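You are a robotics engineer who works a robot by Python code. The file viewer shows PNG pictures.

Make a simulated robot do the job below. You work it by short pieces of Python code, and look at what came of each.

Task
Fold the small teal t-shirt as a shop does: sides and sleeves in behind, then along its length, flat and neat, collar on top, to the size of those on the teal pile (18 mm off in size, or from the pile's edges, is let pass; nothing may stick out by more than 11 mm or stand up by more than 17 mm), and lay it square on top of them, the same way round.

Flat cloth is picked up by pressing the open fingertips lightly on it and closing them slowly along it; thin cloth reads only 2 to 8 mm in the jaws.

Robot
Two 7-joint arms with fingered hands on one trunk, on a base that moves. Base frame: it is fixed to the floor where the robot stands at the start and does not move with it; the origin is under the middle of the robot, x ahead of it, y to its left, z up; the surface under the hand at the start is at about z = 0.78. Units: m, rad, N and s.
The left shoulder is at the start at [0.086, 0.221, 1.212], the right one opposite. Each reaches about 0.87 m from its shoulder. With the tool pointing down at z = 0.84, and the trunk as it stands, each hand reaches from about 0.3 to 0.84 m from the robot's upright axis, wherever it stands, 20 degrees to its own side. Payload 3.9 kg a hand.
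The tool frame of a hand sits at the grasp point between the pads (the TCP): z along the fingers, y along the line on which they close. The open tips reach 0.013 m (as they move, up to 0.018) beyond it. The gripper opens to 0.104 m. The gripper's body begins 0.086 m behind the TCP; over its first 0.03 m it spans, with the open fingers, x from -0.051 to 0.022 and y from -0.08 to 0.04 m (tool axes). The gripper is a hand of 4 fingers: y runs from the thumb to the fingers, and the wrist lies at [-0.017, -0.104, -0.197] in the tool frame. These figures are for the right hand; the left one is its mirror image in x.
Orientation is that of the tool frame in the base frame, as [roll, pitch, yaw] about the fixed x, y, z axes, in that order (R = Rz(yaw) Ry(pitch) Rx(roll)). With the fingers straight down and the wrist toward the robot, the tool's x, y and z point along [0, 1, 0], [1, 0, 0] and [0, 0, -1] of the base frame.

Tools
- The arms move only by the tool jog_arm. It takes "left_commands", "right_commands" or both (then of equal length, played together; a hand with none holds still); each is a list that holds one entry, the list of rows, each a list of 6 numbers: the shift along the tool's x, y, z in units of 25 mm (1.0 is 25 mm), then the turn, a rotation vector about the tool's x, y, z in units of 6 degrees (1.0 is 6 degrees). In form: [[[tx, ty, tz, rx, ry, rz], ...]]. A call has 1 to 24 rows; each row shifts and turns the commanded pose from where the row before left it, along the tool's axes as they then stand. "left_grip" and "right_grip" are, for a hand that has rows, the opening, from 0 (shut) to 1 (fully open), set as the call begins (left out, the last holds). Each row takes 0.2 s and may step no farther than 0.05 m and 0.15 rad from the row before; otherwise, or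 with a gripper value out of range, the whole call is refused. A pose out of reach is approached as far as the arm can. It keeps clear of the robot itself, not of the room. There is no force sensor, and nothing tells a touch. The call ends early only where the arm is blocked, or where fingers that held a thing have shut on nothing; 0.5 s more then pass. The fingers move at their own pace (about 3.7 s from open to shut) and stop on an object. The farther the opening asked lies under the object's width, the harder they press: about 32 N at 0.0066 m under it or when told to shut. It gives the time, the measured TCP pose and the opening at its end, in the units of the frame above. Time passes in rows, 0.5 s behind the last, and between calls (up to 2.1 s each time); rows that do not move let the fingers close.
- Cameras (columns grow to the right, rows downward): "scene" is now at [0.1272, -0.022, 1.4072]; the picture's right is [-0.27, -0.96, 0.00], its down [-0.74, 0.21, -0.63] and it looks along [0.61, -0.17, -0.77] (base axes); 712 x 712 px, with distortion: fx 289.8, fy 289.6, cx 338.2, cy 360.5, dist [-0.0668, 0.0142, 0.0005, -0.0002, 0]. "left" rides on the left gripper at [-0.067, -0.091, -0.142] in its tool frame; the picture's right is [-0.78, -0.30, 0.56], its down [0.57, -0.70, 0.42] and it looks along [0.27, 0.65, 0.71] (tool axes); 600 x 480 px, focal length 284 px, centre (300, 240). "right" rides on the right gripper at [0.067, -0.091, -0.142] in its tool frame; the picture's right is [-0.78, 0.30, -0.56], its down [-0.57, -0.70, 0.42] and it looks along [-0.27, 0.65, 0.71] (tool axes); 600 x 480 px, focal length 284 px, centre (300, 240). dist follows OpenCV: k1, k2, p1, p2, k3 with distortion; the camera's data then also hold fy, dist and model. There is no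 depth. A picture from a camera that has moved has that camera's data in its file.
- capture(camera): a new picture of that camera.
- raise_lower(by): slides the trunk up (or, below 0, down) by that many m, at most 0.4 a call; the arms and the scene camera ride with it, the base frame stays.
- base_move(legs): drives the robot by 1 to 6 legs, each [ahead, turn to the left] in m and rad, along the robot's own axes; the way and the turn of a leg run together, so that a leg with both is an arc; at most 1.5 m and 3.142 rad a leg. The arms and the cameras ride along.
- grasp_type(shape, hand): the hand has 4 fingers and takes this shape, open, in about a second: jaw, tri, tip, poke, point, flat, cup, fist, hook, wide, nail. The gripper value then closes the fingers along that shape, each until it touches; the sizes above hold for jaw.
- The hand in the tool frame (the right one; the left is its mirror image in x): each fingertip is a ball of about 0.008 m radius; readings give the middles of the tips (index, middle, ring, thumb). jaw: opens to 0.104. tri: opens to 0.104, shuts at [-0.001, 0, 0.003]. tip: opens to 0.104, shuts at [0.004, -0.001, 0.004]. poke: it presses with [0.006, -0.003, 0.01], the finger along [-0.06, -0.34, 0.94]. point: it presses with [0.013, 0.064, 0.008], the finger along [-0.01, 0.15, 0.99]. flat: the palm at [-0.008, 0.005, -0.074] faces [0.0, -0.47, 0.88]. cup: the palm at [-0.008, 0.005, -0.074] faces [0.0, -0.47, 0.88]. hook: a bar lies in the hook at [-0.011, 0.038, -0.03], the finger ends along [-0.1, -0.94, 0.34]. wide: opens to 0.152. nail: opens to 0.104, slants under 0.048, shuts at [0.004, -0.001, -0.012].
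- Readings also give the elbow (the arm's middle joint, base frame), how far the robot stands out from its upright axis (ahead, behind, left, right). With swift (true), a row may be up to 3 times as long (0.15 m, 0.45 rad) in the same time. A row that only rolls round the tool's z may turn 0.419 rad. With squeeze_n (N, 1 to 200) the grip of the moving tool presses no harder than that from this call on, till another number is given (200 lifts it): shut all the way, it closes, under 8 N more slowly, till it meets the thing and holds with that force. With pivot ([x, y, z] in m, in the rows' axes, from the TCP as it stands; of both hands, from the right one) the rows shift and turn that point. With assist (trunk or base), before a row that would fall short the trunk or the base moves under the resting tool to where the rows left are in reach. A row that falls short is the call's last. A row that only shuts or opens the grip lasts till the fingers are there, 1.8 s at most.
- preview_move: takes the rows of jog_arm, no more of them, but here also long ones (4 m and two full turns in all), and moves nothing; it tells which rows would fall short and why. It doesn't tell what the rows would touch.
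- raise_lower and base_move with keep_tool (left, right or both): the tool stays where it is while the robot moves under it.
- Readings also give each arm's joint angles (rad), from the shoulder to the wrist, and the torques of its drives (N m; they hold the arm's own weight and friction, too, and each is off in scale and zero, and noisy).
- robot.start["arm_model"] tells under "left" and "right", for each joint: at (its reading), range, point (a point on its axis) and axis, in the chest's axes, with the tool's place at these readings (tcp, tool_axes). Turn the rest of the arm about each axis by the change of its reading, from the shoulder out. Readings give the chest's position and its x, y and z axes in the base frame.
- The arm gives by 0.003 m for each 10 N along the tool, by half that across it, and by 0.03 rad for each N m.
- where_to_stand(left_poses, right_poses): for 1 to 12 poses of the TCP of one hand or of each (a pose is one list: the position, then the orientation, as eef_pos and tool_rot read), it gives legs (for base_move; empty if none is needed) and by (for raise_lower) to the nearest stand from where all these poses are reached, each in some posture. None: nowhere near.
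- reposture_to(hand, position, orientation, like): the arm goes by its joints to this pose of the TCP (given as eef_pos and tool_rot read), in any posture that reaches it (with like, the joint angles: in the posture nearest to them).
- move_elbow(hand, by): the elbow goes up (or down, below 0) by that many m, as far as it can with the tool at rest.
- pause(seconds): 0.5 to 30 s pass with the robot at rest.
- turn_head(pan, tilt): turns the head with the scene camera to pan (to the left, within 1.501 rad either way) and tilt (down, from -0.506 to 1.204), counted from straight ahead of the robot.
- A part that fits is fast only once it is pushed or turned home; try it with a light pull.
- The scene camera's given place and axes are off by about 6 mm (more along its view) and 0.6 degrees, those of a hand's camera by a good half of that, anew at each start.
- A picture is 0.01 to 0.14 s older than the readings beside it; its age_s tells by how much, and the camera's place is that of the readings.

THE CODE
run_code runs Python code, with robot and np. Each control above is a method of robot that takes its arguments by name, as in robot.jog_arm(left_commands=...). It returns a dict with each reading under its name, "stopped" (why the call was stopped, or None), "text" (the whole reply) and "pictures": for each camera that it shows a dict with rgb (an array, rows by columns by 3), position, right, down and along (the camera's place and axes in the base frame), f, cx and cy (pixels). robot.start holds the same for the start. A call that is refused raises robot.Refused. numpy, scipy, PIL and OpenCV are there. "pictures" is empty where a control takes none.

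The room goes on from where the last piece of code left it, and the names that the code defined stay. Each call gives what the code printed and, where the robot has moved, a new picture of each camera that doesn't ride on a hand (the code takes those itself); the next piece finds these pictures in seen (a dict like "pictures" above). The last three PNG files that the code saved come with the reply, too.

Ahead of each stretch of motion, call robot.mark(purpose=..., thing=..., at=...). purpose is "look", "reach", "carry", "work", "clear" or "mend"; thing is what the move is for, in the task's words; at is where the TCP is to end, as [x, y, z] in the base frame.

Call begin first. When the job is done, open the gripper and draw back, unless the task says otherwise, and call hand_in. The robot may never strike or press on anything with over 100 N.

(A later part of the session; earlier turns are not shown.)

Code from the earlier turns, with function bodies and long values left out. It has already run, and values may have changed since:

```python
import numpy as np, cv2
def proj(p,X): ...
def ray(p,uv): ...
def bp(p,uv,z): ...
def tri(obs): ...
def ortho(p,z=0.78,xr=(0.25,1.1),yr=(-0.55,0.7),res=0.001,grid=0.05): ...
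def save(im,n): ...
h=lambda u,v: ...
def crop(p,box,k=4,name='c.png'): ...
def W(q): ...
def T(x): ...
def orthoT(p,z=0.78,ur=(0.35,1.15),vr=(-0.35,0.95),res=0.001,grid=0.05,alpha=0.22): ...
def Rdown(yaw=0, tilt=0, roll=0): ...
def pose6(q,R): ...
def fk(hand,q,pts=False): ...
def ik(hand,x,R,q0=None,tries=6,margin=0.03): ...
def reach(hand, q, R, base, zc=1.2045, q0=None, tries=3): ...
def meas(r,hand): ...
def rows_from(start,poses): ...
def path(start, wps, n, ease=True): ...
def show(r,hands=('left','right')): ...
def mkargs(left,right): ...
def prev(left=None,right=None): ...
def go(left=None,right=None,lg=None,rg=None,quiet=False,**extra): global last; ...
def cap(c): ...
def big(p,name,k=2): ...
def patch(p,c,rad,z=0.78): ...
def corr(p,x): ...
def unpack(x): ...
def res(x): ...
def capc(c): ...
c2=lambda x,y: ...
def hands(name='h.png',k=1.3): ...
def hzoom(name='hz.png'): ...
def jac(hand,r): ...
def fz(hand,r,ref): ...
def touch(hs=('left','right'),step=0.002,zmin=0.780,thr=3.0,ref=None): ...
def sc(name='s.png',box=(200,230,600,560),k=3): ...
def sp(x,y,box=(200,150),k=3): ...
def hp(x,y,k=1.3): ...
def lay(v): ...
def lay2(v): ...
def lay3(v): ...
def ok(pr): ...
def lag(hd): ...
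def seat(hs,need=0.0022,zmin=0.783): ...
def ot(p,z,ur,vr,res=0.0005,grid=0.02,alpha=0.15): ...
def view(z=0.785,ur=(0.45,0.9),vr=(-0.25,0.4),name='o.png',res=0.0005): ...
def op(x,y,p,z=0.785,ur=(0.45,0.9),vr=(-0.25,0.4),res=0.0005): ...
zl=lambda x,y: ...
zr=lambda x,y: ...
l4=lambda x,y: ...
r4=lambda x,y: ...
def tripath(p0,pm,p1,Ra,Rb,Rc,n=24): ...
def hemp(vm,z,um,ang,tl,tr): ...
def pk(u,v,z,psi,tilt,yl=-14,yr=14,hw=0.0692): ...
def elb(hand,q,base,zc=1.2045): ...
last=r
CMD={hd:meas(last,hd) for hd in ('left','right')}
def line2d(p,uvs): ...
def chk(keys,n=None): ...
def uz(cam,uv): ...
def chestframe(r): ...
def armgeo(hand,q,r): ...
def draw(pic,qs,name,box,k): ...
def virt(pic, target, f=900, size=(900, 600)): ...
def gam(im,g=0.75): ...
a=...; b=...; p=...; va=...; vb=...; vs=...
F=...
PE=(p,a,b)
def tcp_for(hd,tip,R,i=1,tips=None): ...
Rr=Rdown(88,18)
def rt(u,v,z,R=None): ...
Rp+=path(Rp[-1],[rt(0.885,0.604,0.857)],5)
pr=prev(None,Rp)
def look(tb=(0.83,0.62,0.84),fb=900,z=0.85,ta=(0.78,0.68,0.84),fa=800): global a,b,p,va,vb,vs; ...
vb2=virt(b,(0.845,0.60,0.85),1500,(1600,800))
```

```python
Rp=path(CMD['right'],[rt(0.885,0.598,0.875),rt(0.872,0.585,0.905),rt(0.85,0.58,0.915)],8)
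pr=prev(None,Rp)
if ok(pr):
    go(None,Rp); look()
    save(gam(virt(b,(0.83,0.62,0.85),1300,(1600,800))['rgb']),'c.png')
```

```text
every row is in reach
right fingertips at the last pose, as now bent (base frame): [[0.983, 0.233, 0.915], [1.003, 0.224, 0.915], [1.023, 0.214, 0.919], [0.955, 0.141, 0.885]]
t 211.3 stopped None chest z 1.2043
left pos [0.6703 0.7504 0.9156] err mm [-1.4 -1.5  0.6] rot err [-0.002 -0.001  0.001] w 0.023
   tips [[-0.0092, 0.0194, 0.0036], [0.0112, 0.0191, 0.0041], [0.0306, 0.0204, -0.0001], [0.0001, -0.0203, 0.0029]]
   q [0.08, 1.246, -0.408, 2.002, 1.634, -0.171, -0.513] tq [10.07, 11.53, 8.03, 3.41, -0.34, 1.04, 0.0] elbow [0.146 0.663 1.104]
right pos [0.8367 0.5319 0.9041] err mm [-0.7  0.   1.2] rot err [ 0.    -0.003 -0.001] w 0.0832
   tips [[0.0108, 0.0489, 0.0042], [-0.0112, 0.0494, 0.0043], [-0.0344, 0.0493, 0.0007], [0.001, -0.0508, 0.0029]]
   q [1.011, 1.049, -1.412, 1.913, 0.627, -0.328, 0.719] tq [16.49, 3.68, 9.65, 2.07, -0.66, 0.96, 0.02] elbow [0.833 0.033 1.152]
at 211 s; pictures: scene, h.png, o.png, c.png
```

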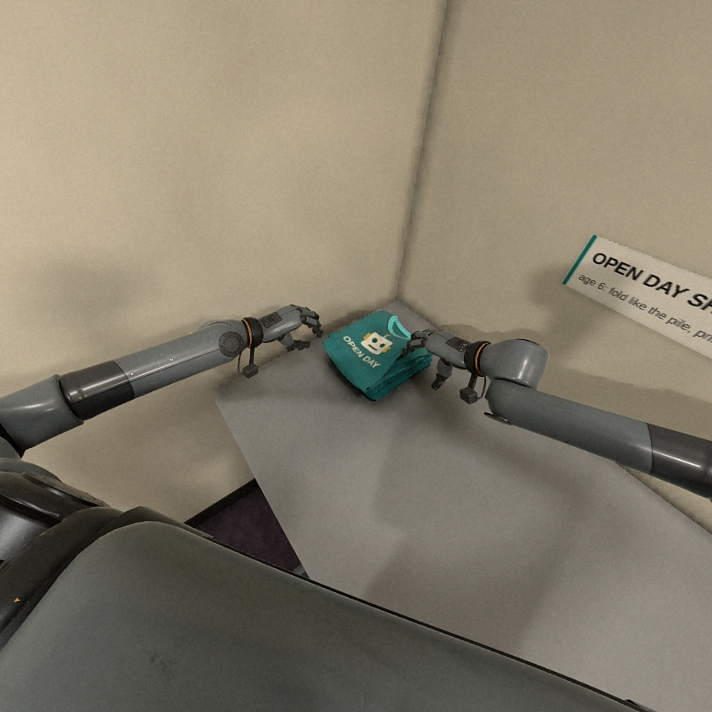

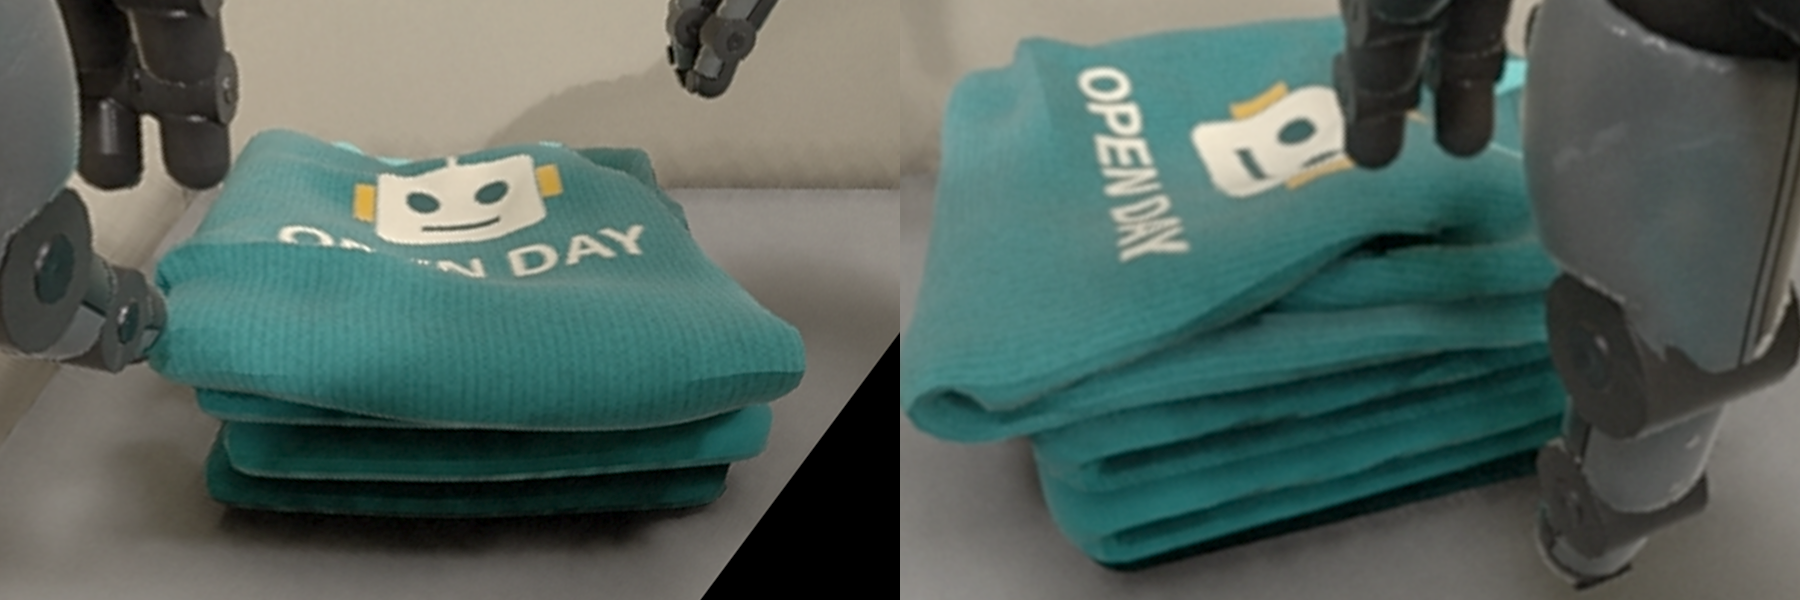

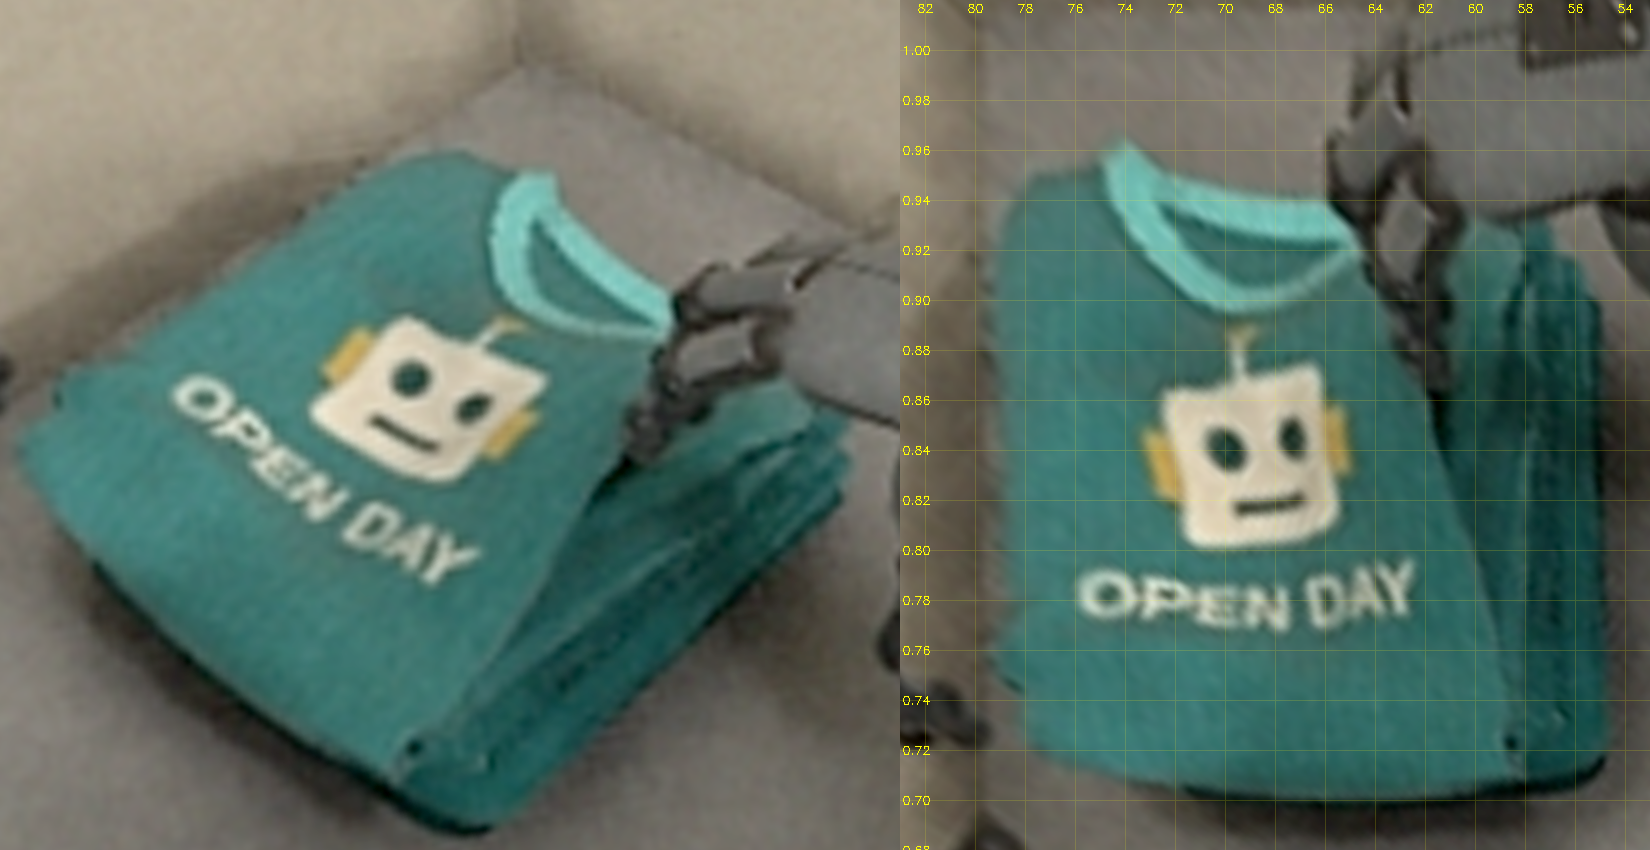

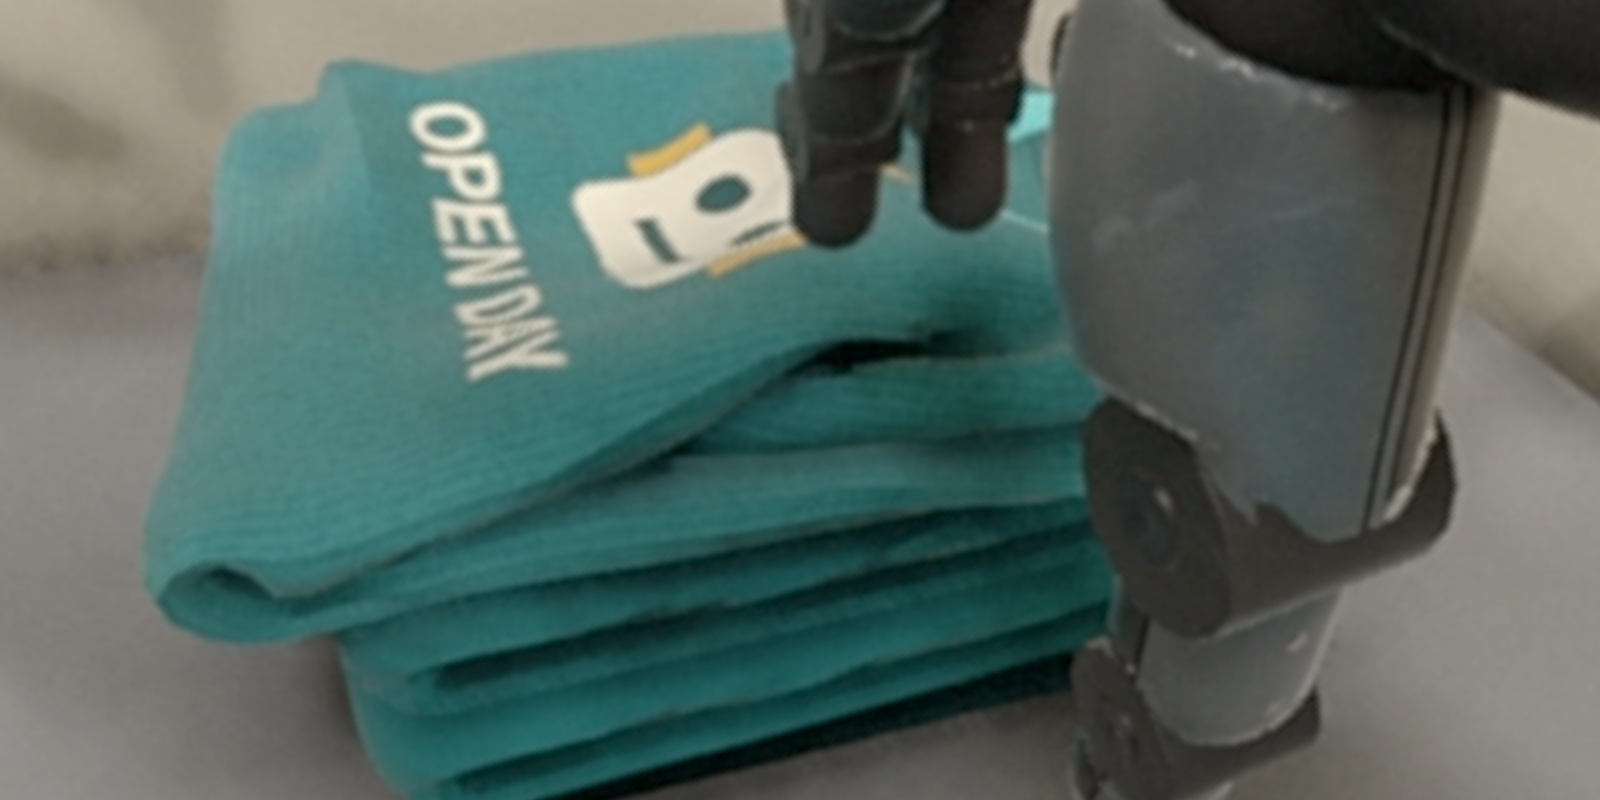

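```python
TO=[[-0.012,0.059,0.003],[0.011,0.06,0.004],[0.035,0.06,0.0],[0,-0.06,0.001]]
Rl=Rdown(2,14,-4)
def lt(u,v,z,R=None):
    R=Rl if R is None else R
    return (tcp_for('left',(u,v,z),R,tips=TO),R)
print('left tips', [np.round(lt(0.785,0.742,0.86)[0]+Rl@np.array(t),3).tolist() for t in TO])
print('right tips', [np.round(rt(0.777,0.613,0.858)[0]+Rr@np.array(t),3).tolist() for t in last['right_fingertips']])
Lp=path(CMD['left'],[lt(0.765,0.744,0.925,Rdown(1,22,-2)),lt(0.79,0.742,0.895),lt(0.79,0.742,0.859)],13)
Rp=path(CMD['right'],[rt(0.80,0.603,0.908),rt(0.782,0.614,0.888),rt(0.782,0.614,0.858)],13)
Lp+=path(Lp[-1],[lt(0.772,0.742,0.859)],6); Rp+=path(Rp[-1],[rt(0.764,0.612,0.858)],6)
pr=prev(Lp,Rp)
```

```text
left tips [[0.785, 0.719, 0.862], [0.785, 0.742, 0.86], [0.783, 0.766, 0.862], [0.668, 0.725, 0.835]]
right tips [[0.755, 0.613, 0.858], [0.777, 0.613, 0.858], [0.8, 0.611, 0.861], [0.761, 0.518, 0.828]]
every row is in reach
left fingertips at the last pose, as now bent (base frame): [[0.947, 0.397, 0.852], [0.952, 0.416, 0.85], [0.959, 0.435, 0.853], [0.913, 0.418, 0.842]]
right fingertips at the last pose, as now bent (base frame): [[0.915, 0.295, 0.859], [0.935, 0.286, 0.859], [0.955, 0.276, 0.863], [0.887, 0.203, 0.829]]
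at 211 s; pictures: scene
```

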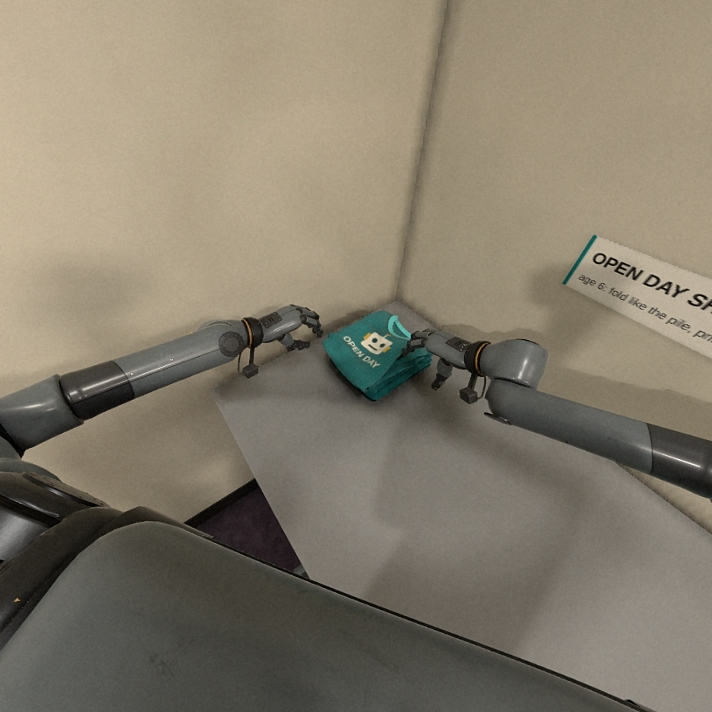

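```python
Lp=path(CMD['left'],[lt(0.765,0.738,0.925,Rdown(1,22,-2)),lt(0.79,0.736,0.895),lt(0.79,0.736,0.859)],13)
Lp+=path(Lp[-1],[lt(0.772,0.736,0.859)],6)
pr=prev(Lp,Rp)
PF=(p,a,b)
if ok(pr):
    robot.mark(purpose='mend',thing='length fold of the small teal t-shirt',at=list(W(Rp[-1][0])))
    go(Lp,Rp,lg=1.0); look(tb=(0.79,0.62,0.84),fb=700,fa=600)
```

```text
every row is in reach
left fingertips at the last pose, as now bent (base frame): [[0.945, 0.391, 0.851], [0.95, 0.41, 0.85], [0.957, 0.429, 0.853], [0.911, 0.412, 0.842]]
right fingertips at the last pose, as now bent (base frame): [[0.915, 0.295, 0.859], [0.935, 0.286, 0.859], [0.955, 0.276, 0.863], [0.887, 0.203, 0.829]]
t 215.7 stopped None chest z 1.2043
left pos [0.7125 0.721  0.8502] err mm [-0.8 -1.2  1. ] rot err [ 0.001 -0.004 -0.004] w 0.1007
   tips [[-0.0123, 0.0598, 0.0016], [0.0114, 0.0596, 0.0037], [0.0349, 0.0602, -0.0001], [0.0001, -0.0603, 0.0012]]
   q [0.318, 0.979, -0.6, 1.854, 0.991, -0.623, 0.073] tq [12.05, 8.81, 7.03, 3.76, -0.35, 0.61, -0.07] elbow [0.221 0.664 1.049]
right pos [0.7508 0.5639 0.8478] err mm [-0.3 -0.2  1. ] rot err [ 0.    -0.003 -0.001] w 0.0833
   tips [[0.0108, 0.0489, 0.0042], [-0.0112, 0.0494, 0.0043], [-0.0344, 0.0493, 0.0007], [0.001, -0.0508, 0.0029]]
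   q [0.791, 0.791, -1.33, 1.862, 0.279, -0.489, 0.846] tq [13.88, 1.78, 7.93, 5.23, -0.71, 0.88, 0.03] elbow [0.804 0.064 1.067]
at 216 s; pictures: scene, h.png, o.png
```

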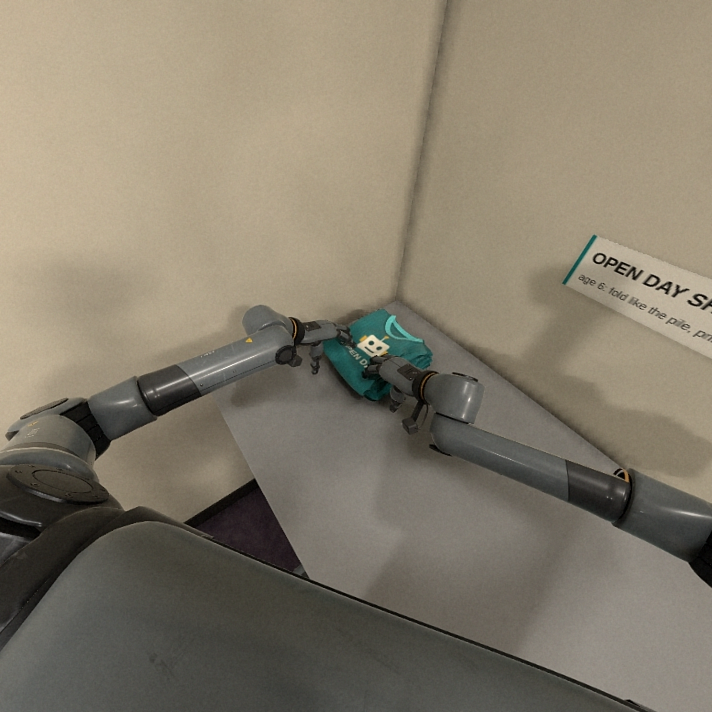

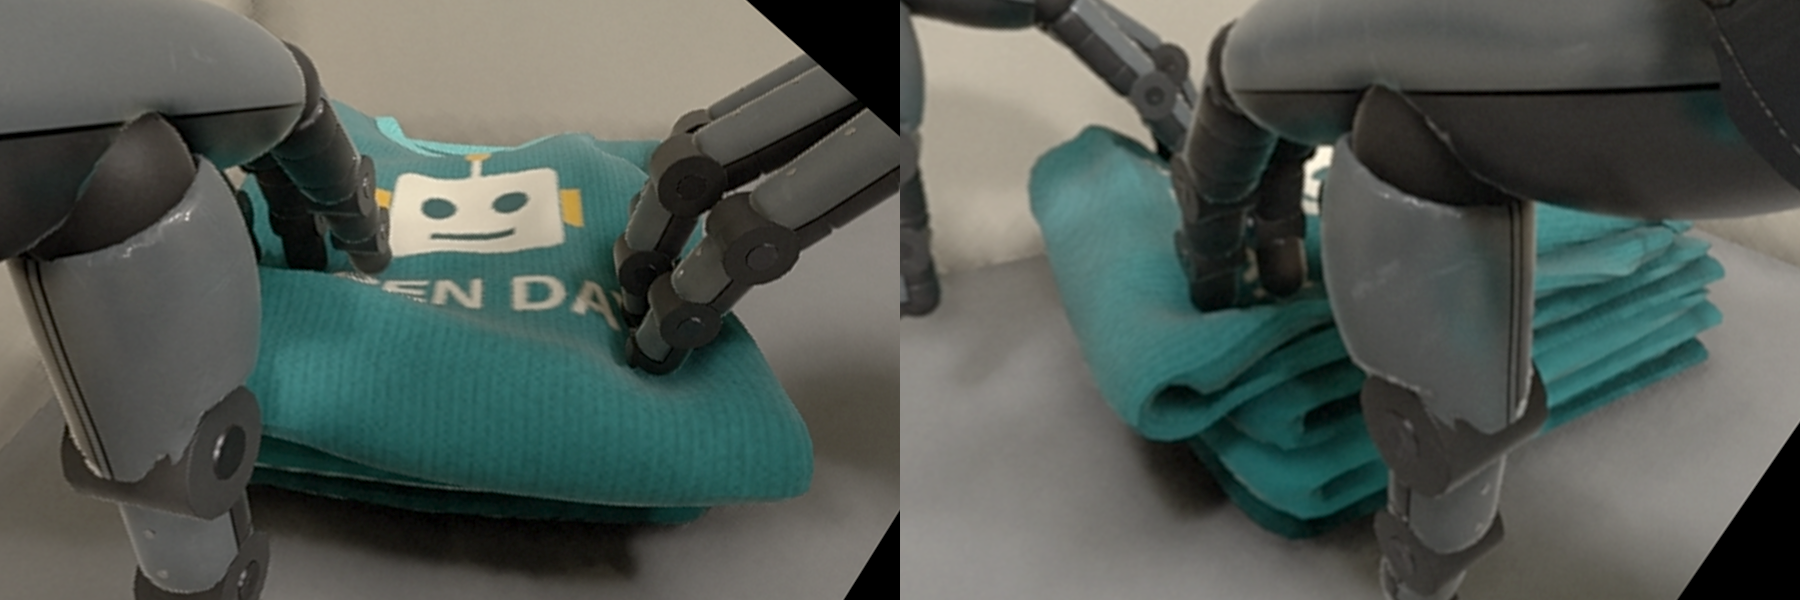

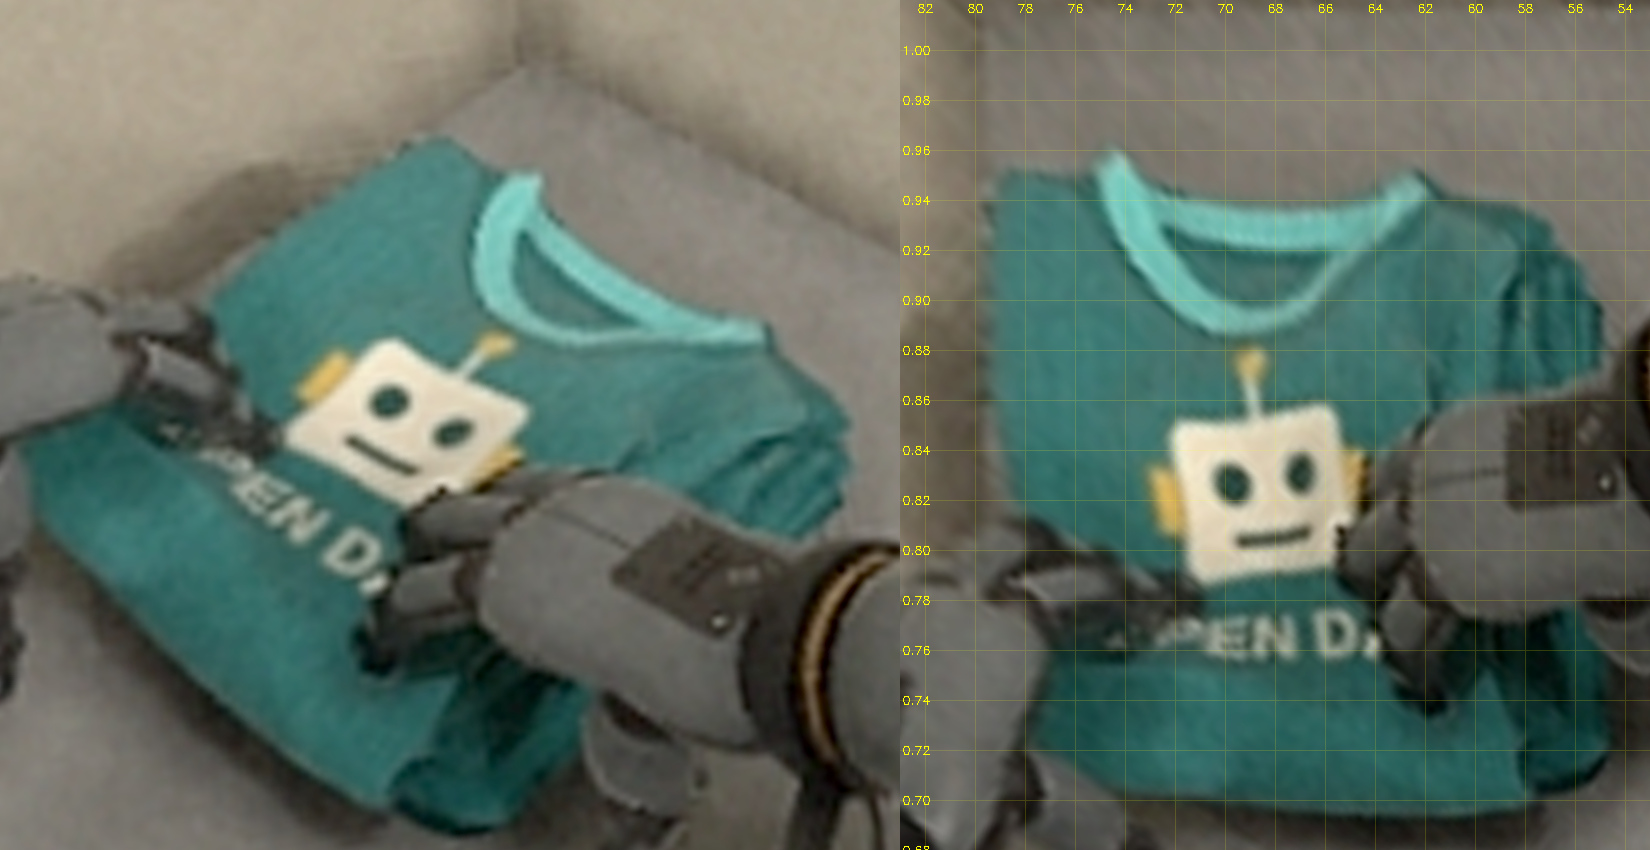

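```python
vb2=virt(b,(0.90,0.60,0.845),2000,(800,600)); va2=virt(a,(0.92,0.68,0.86),1500,(1000,600))
save(gam(np.hstack([va2['rgb'],vb2['rgb']])),'h.png')
save(np.hstack([gam(ot(q_,0.843,(0.86,0.98),(0.55,0.66),0.0002)) for q_ in (PE[0],PF[0],p)]),'o.png')
save(np.hstack([gam(ot(q_,0.843,(0.86,0.98),(0.55,0.66),0.0002)) for q_ in (PE[2],b)]),'c.png')
```

```text
at 216 s; pictures: h.png, o.png, c.png
```

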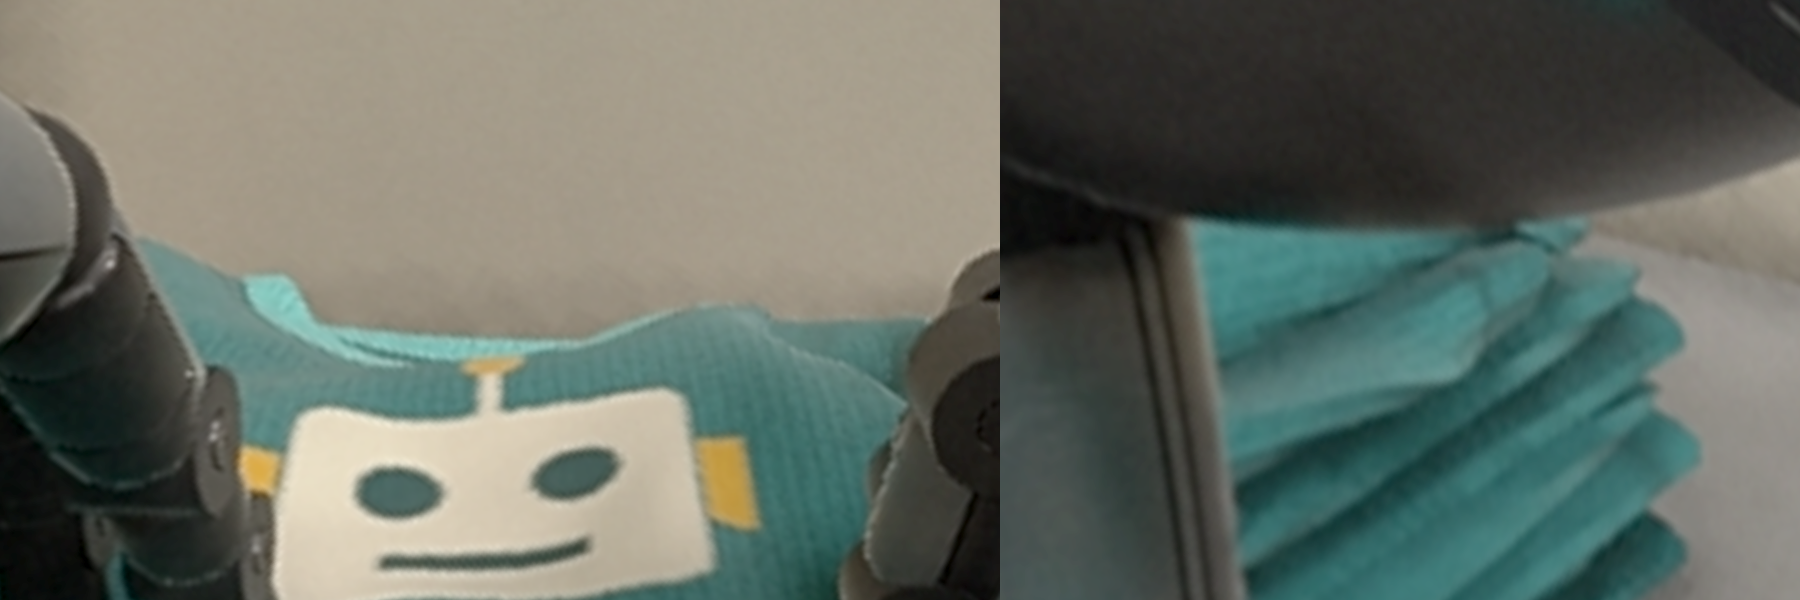

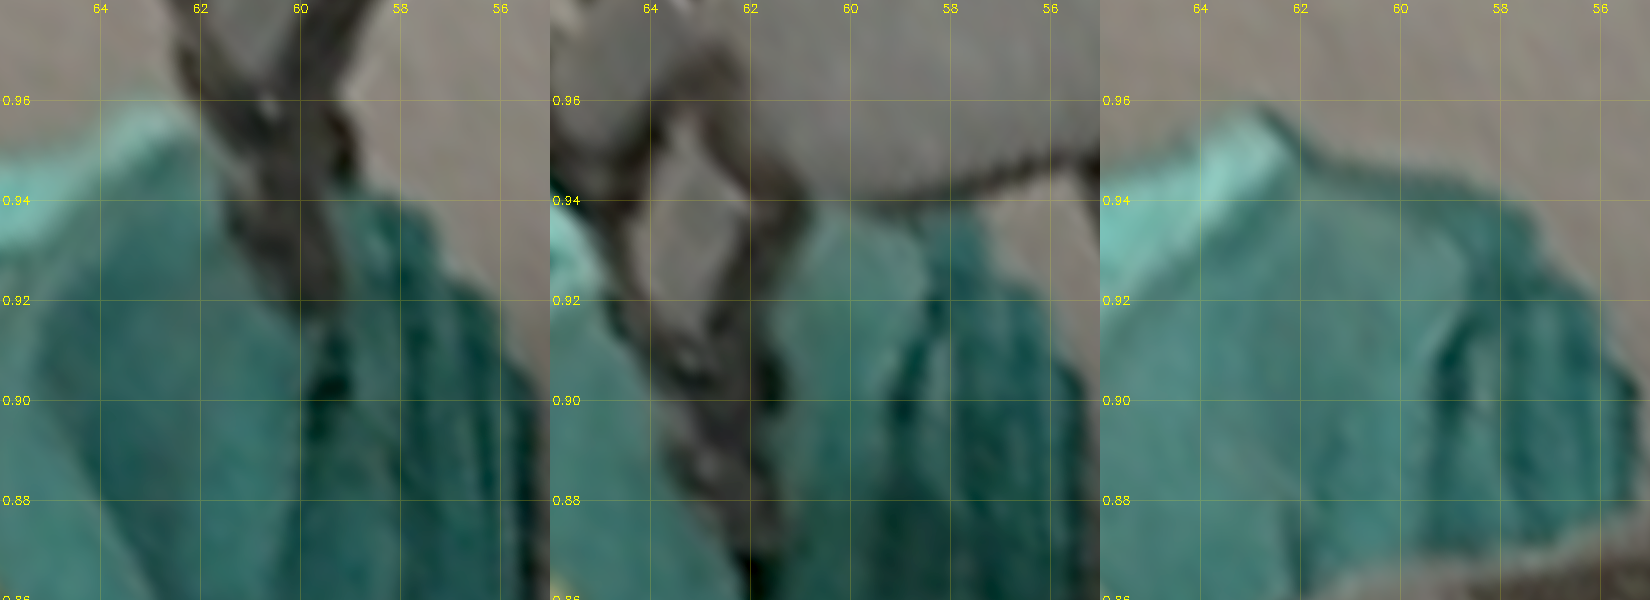

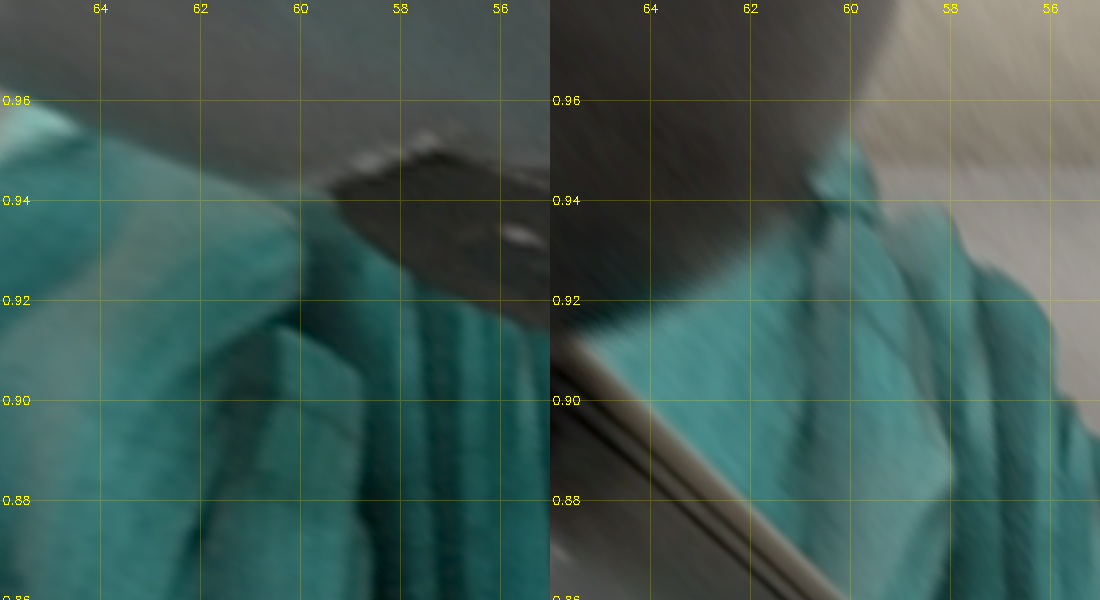

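```python
Lp=path(CMD['left'],[lt(0.750,0.736,0.859)],7); Rp=path(CMD['right'],[rt(0.742,0.611,0.858)],7)
pr=prev(Lp,Rp)
PG=(p,a,b)
if ok(pr):
    go(Lp,Rp); look(tb=(0.78,0.62,0.84),fb=650,fa=560,ta=(0.76,0.68,0.84))
    save(np.hstack([gam(ot(q_,0.85,(0.66,1.0),(0.53,0.83),0.0004),0.85) for q_ in (PG[0],p)]),'o.png')
```

```text
every row is in reach
left fingertips at the last pose, as now bent (base frame): [[0.959, 0.384, 0.863], [0.967, 0.406, 0.859], [0.975, 0.429, 0.862], [0.853, 0.433, 0.834]]
right fingertips at the last pose, as now bent (base frame): [[0.894, 0.302, 0.859], [0.914, 0.293, 0.859], [0.935, 0.283, 0.863], [0.866, 0.21, 0.829]]
t 217.7 stopped None chest z 1.2043
left pos [0.6903 0.7209 0.8504] err mm [-1.  -1.3  1.2] rot err [ 0.003 -0.004 -0.003] w 0.1016
   tips [[-0.0115, 0.0591, 0.0033], [0.0113, 0.0598, 0.0042], [0.0344, 0.06, 0.0009], [0.0001, -0.0603, 0.0012]]
   q [0.251, 1.035, -0.571, 1.913, 1.007, -0.6, 0.07] tq [11.19, 8.77, 6.77, 3.95, -0.3, 0.64, -0.08] elbow [0.2   0.662 1.056]
right pos [0.728  0.5629 0.8479] err mm [-1.1 -0.3  1.1] rot err [-0.002 -0.003 -0.001] w 0.0834
   tips [[0.0108, 0.0489, 0.0042], [-0.0112, 0.0494, 0.0043], [-0.0344, 0.0493, 0.0007], [0.001, -0.0508, 0.0029]]
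   q [0.756, 0.768, -1.323, 1.901, 0.227, -0.543, 0.864] tq [13.91, 2.19, 8.33, 5.91, -0.78, 0.84, 0.07] elbow [0.797 0.063 1.057]
at 218 s; pictures: scene, h.png, o.png
```

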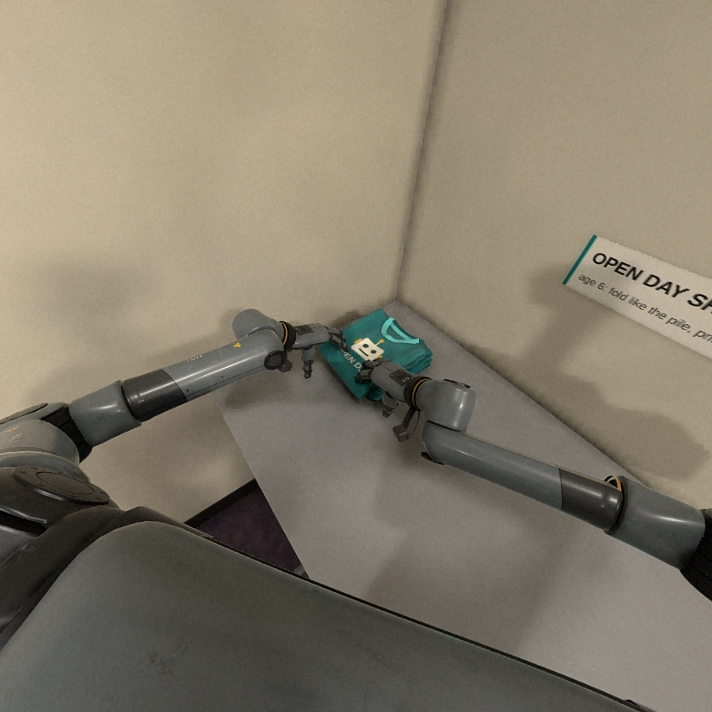

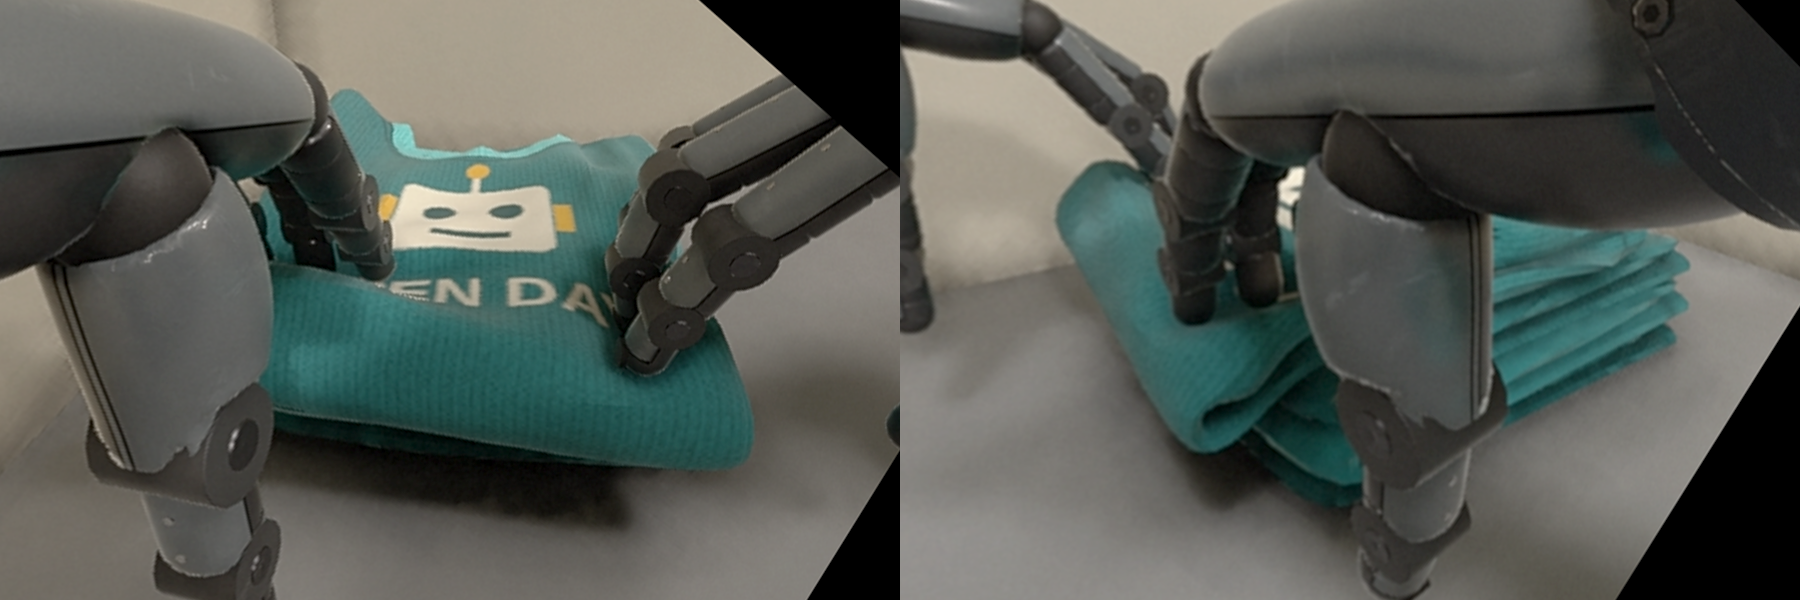

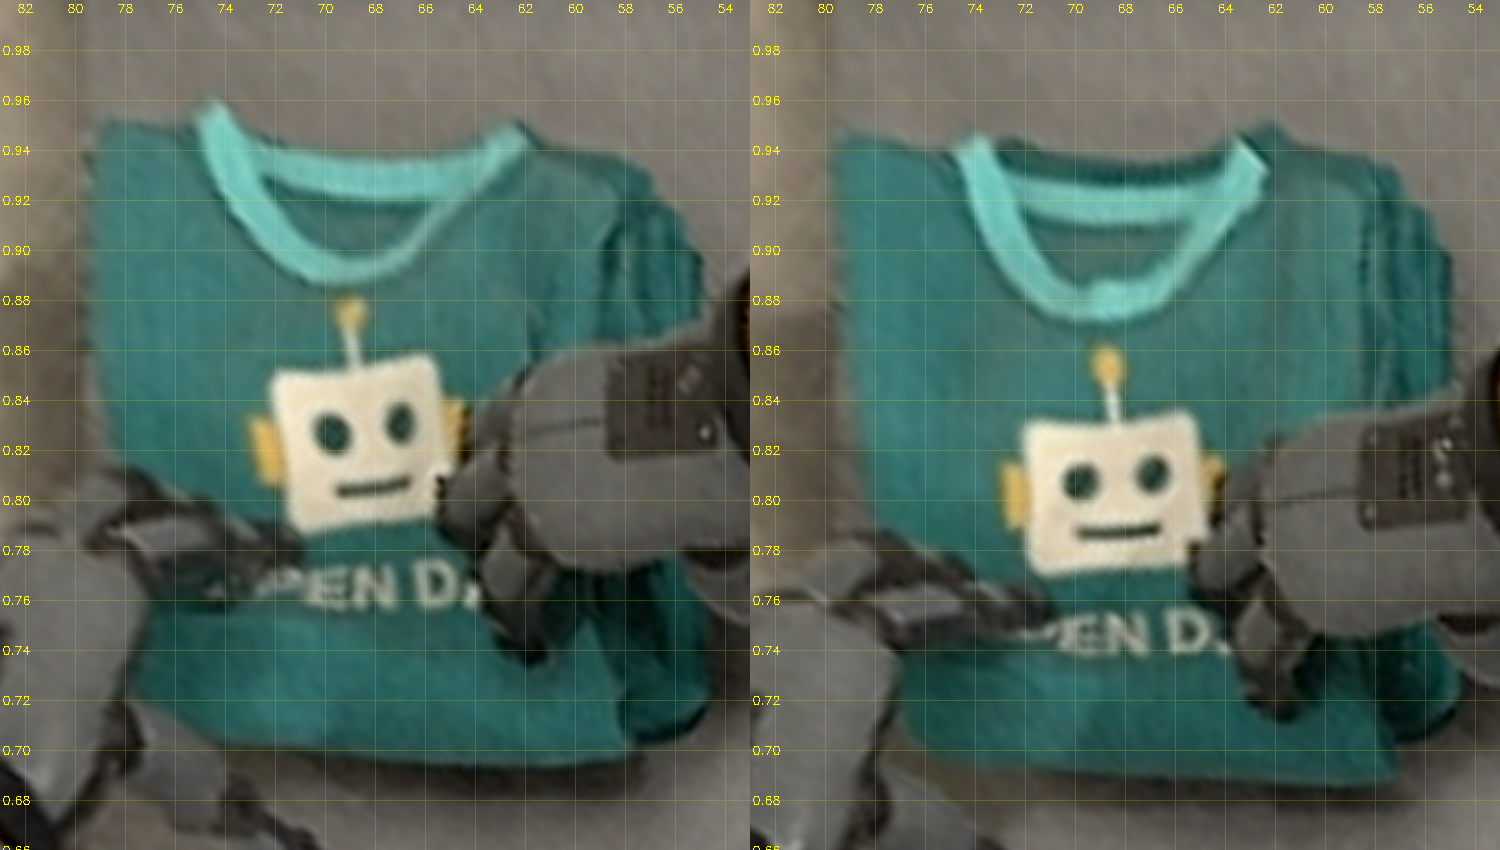

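```python
def so(u,v,z=0.85,pic=None): 
    pic=p if pic is None else pic
    return (pic,proj(pic,W([u,v,z])))
for k,o in {'Lsh':[(va,(345,92)),so(0.946,0.79)],'Ltip':[(va,(402,124)),so(0.944,0.74)],'Rtip':[(va,(562,136)),so(0.943,0.634)],'Rsh':[(va,(640,138)),so(0.928,0.59)],'ant':[(va,(478,173)),so(0.853,0.687)],'Leye':[(va,(437,213)),so(0.807,0.698)],'Reye':[(va,(508,210)),so(0.811,0.669)],'NR':[(va,(752,450)),so(0.69,0.573)]}.items():
    X,e=tri(o); print(k,np.round(T(X),3),np.round(np.abs(e).max(),1))
va2=virt(a,(0.90,0.70,0.86),1600,(1200,600)); vs2=virt(p,(0.89,0.71,0.86),4000,(900,600))
save(gam(va2['rgb']),'h.png'); save(gam(vs2['rgb']),'s.png')
```

```text
Lsh [0.917 0.764 0.881] 1.7
Ltip [0.937 0.734 0.858] 0.2
Rtip [0.938 0.63  0.855] 1.4
Rsh [0.918 0.584 0.861] 0.4
ant [0.842 0.676 0.864] 1.1
Leye [0.801 0.691 0.86 ] 0.1
Reye [0.802 0.66  0.863] 1.2
NR [0.696 0.58  0.836] 0.3
at 218 s; pictures: h.png, s.png
```

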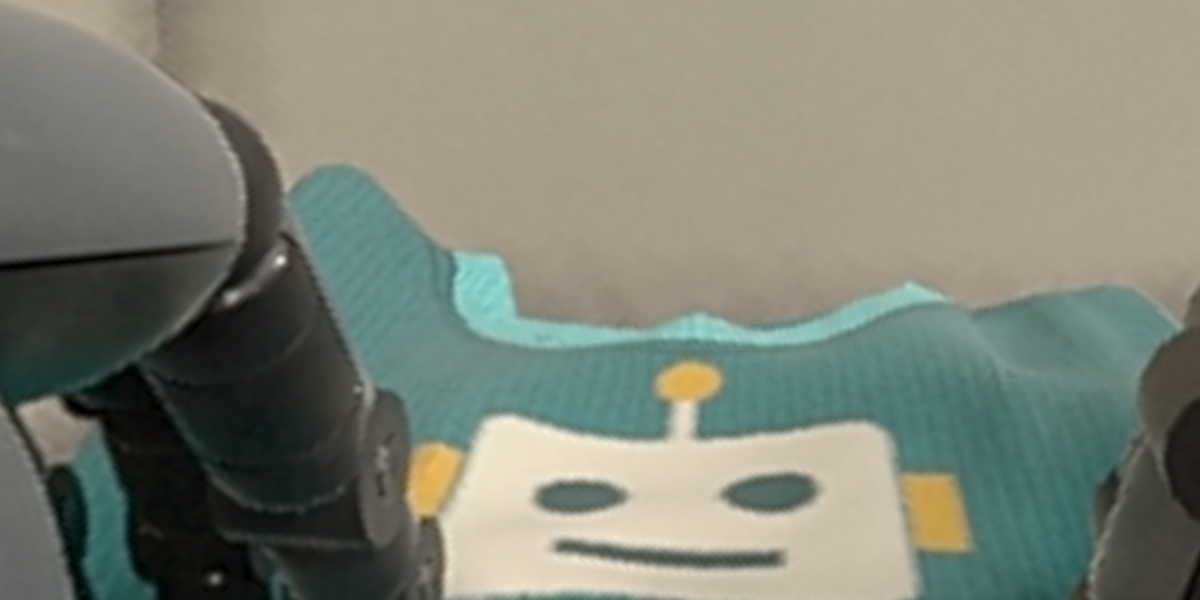

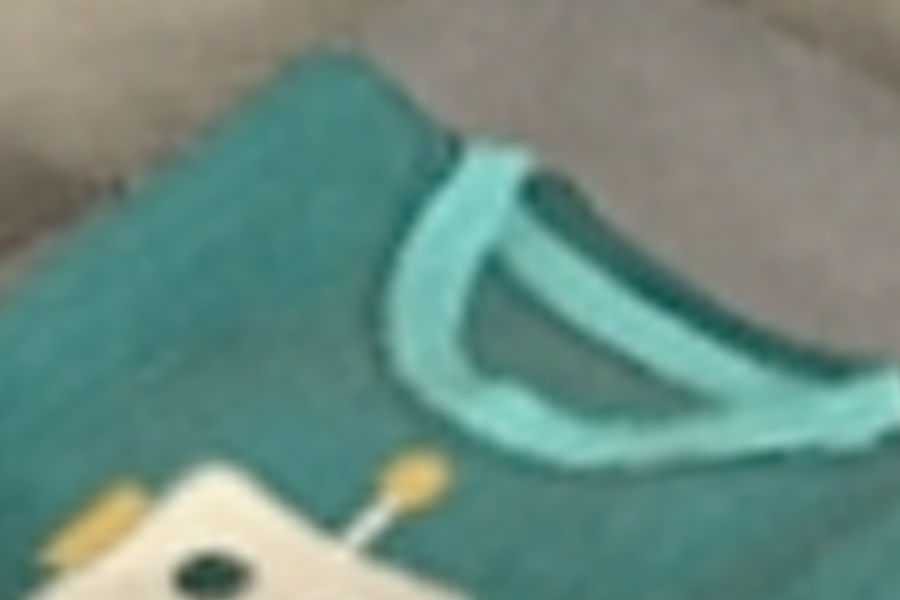

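```python
Rl0=Rdown(2,1,-4)
Lp=path(CMD['left'],[lt(0.757,0.736,0.895,Rdown(2,11,-4)),lt(0.82,0.734,0.912,Rdown(2,4,-4)),lt(0.878,0.732,0.898,Rl0),lt(0.882,0.732,0.856,Rl0)],17)
Rp=path(CMD['right'],[rt(0.747,0.611,0.888),rt(0.81,0.611,0.90),rt(0.868,0.612,0.888),rt(0.872,0.612,0.856)],17)
print('left tips', [np.round(Lp[-1][0]+Rl0@np.array(t),3).tolist() for t in TO])
pr=prev(Lp,Rp)
PH=(p,a,b)
if ok(pr):
    robot.mark(purpose='mend',thing='small teal t-shirt on the pile',at=list(W(Rp[-1][0])))
    go(Lp,Rp); look(tb=(0.83,0.62,0.84),fb=750,fa=500,ta=(0.82,0.68,0.84))
```

```text
left tips [[0.882, 0.709, 0.859], [0.882, 0.732, 0.856], [0.881, 0.756, 0.858], [0.762, 0.717, 0.858]]
every row is in reach
left fingertips at the last pose, as now bent (base frame): [[1.08, 0.332, 0.859], [1.089, 0.353, 0.857], [1.097, 0.376, 0.858], [0.972, 0.383, 0.859]]
right fingertips at the last pose, as now bent (base frame): [[1.015, 0.255, 0.858], [1.035, 0.246, 0.858], [1.056, 0.236, 0.861], [0.987, 0.163, 0.827]]
t 221.5 stopped None chest z 1.2039
left pos [0.8215 0.7181 0.8621] err mm [-0.9 -1.   2.4] rot err [ 0.005 -0.003 -0.003] w 0.1016
   tips [[-0.0115, 0.0591, 0.0033], [0.0113, 0.0598, 0.0042], [0.0352, 0.06, 0.0], [0.0001, -0.0603, 0.0012]]
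   q [0.784, 0.693, -0.785, 1.415, 1.04, -0.922, 0.077] tq [16.75, 6.04, 6.2, 4.07, -0.39, 0.53, 0.0] elbow [0.369 0.667 1.065]
right pos [0.8579 0.5643 0.847 ] err mm [-1.2  0.2  2.2] rot err [ 0.003 -0.002 -0.001] w 0.0835
   tips [[0.011, 0.0504, 0.0042], [-0.0112, 0.0494, 0.0043], [-0.0344, 0.0493, 0.0007], [0.001, -0.0508, 0.0029]]
   q [0.99, 0.866, -1.447, 1.644, 0.649, -0.232, 0.644] tq [16.1, 3.99, 8.62, 2.1, -0.62, 0.61, 0.08] elbow [0.827 0.075 1.118]
at 221 s; pictures: scene, h.png, o.png
```

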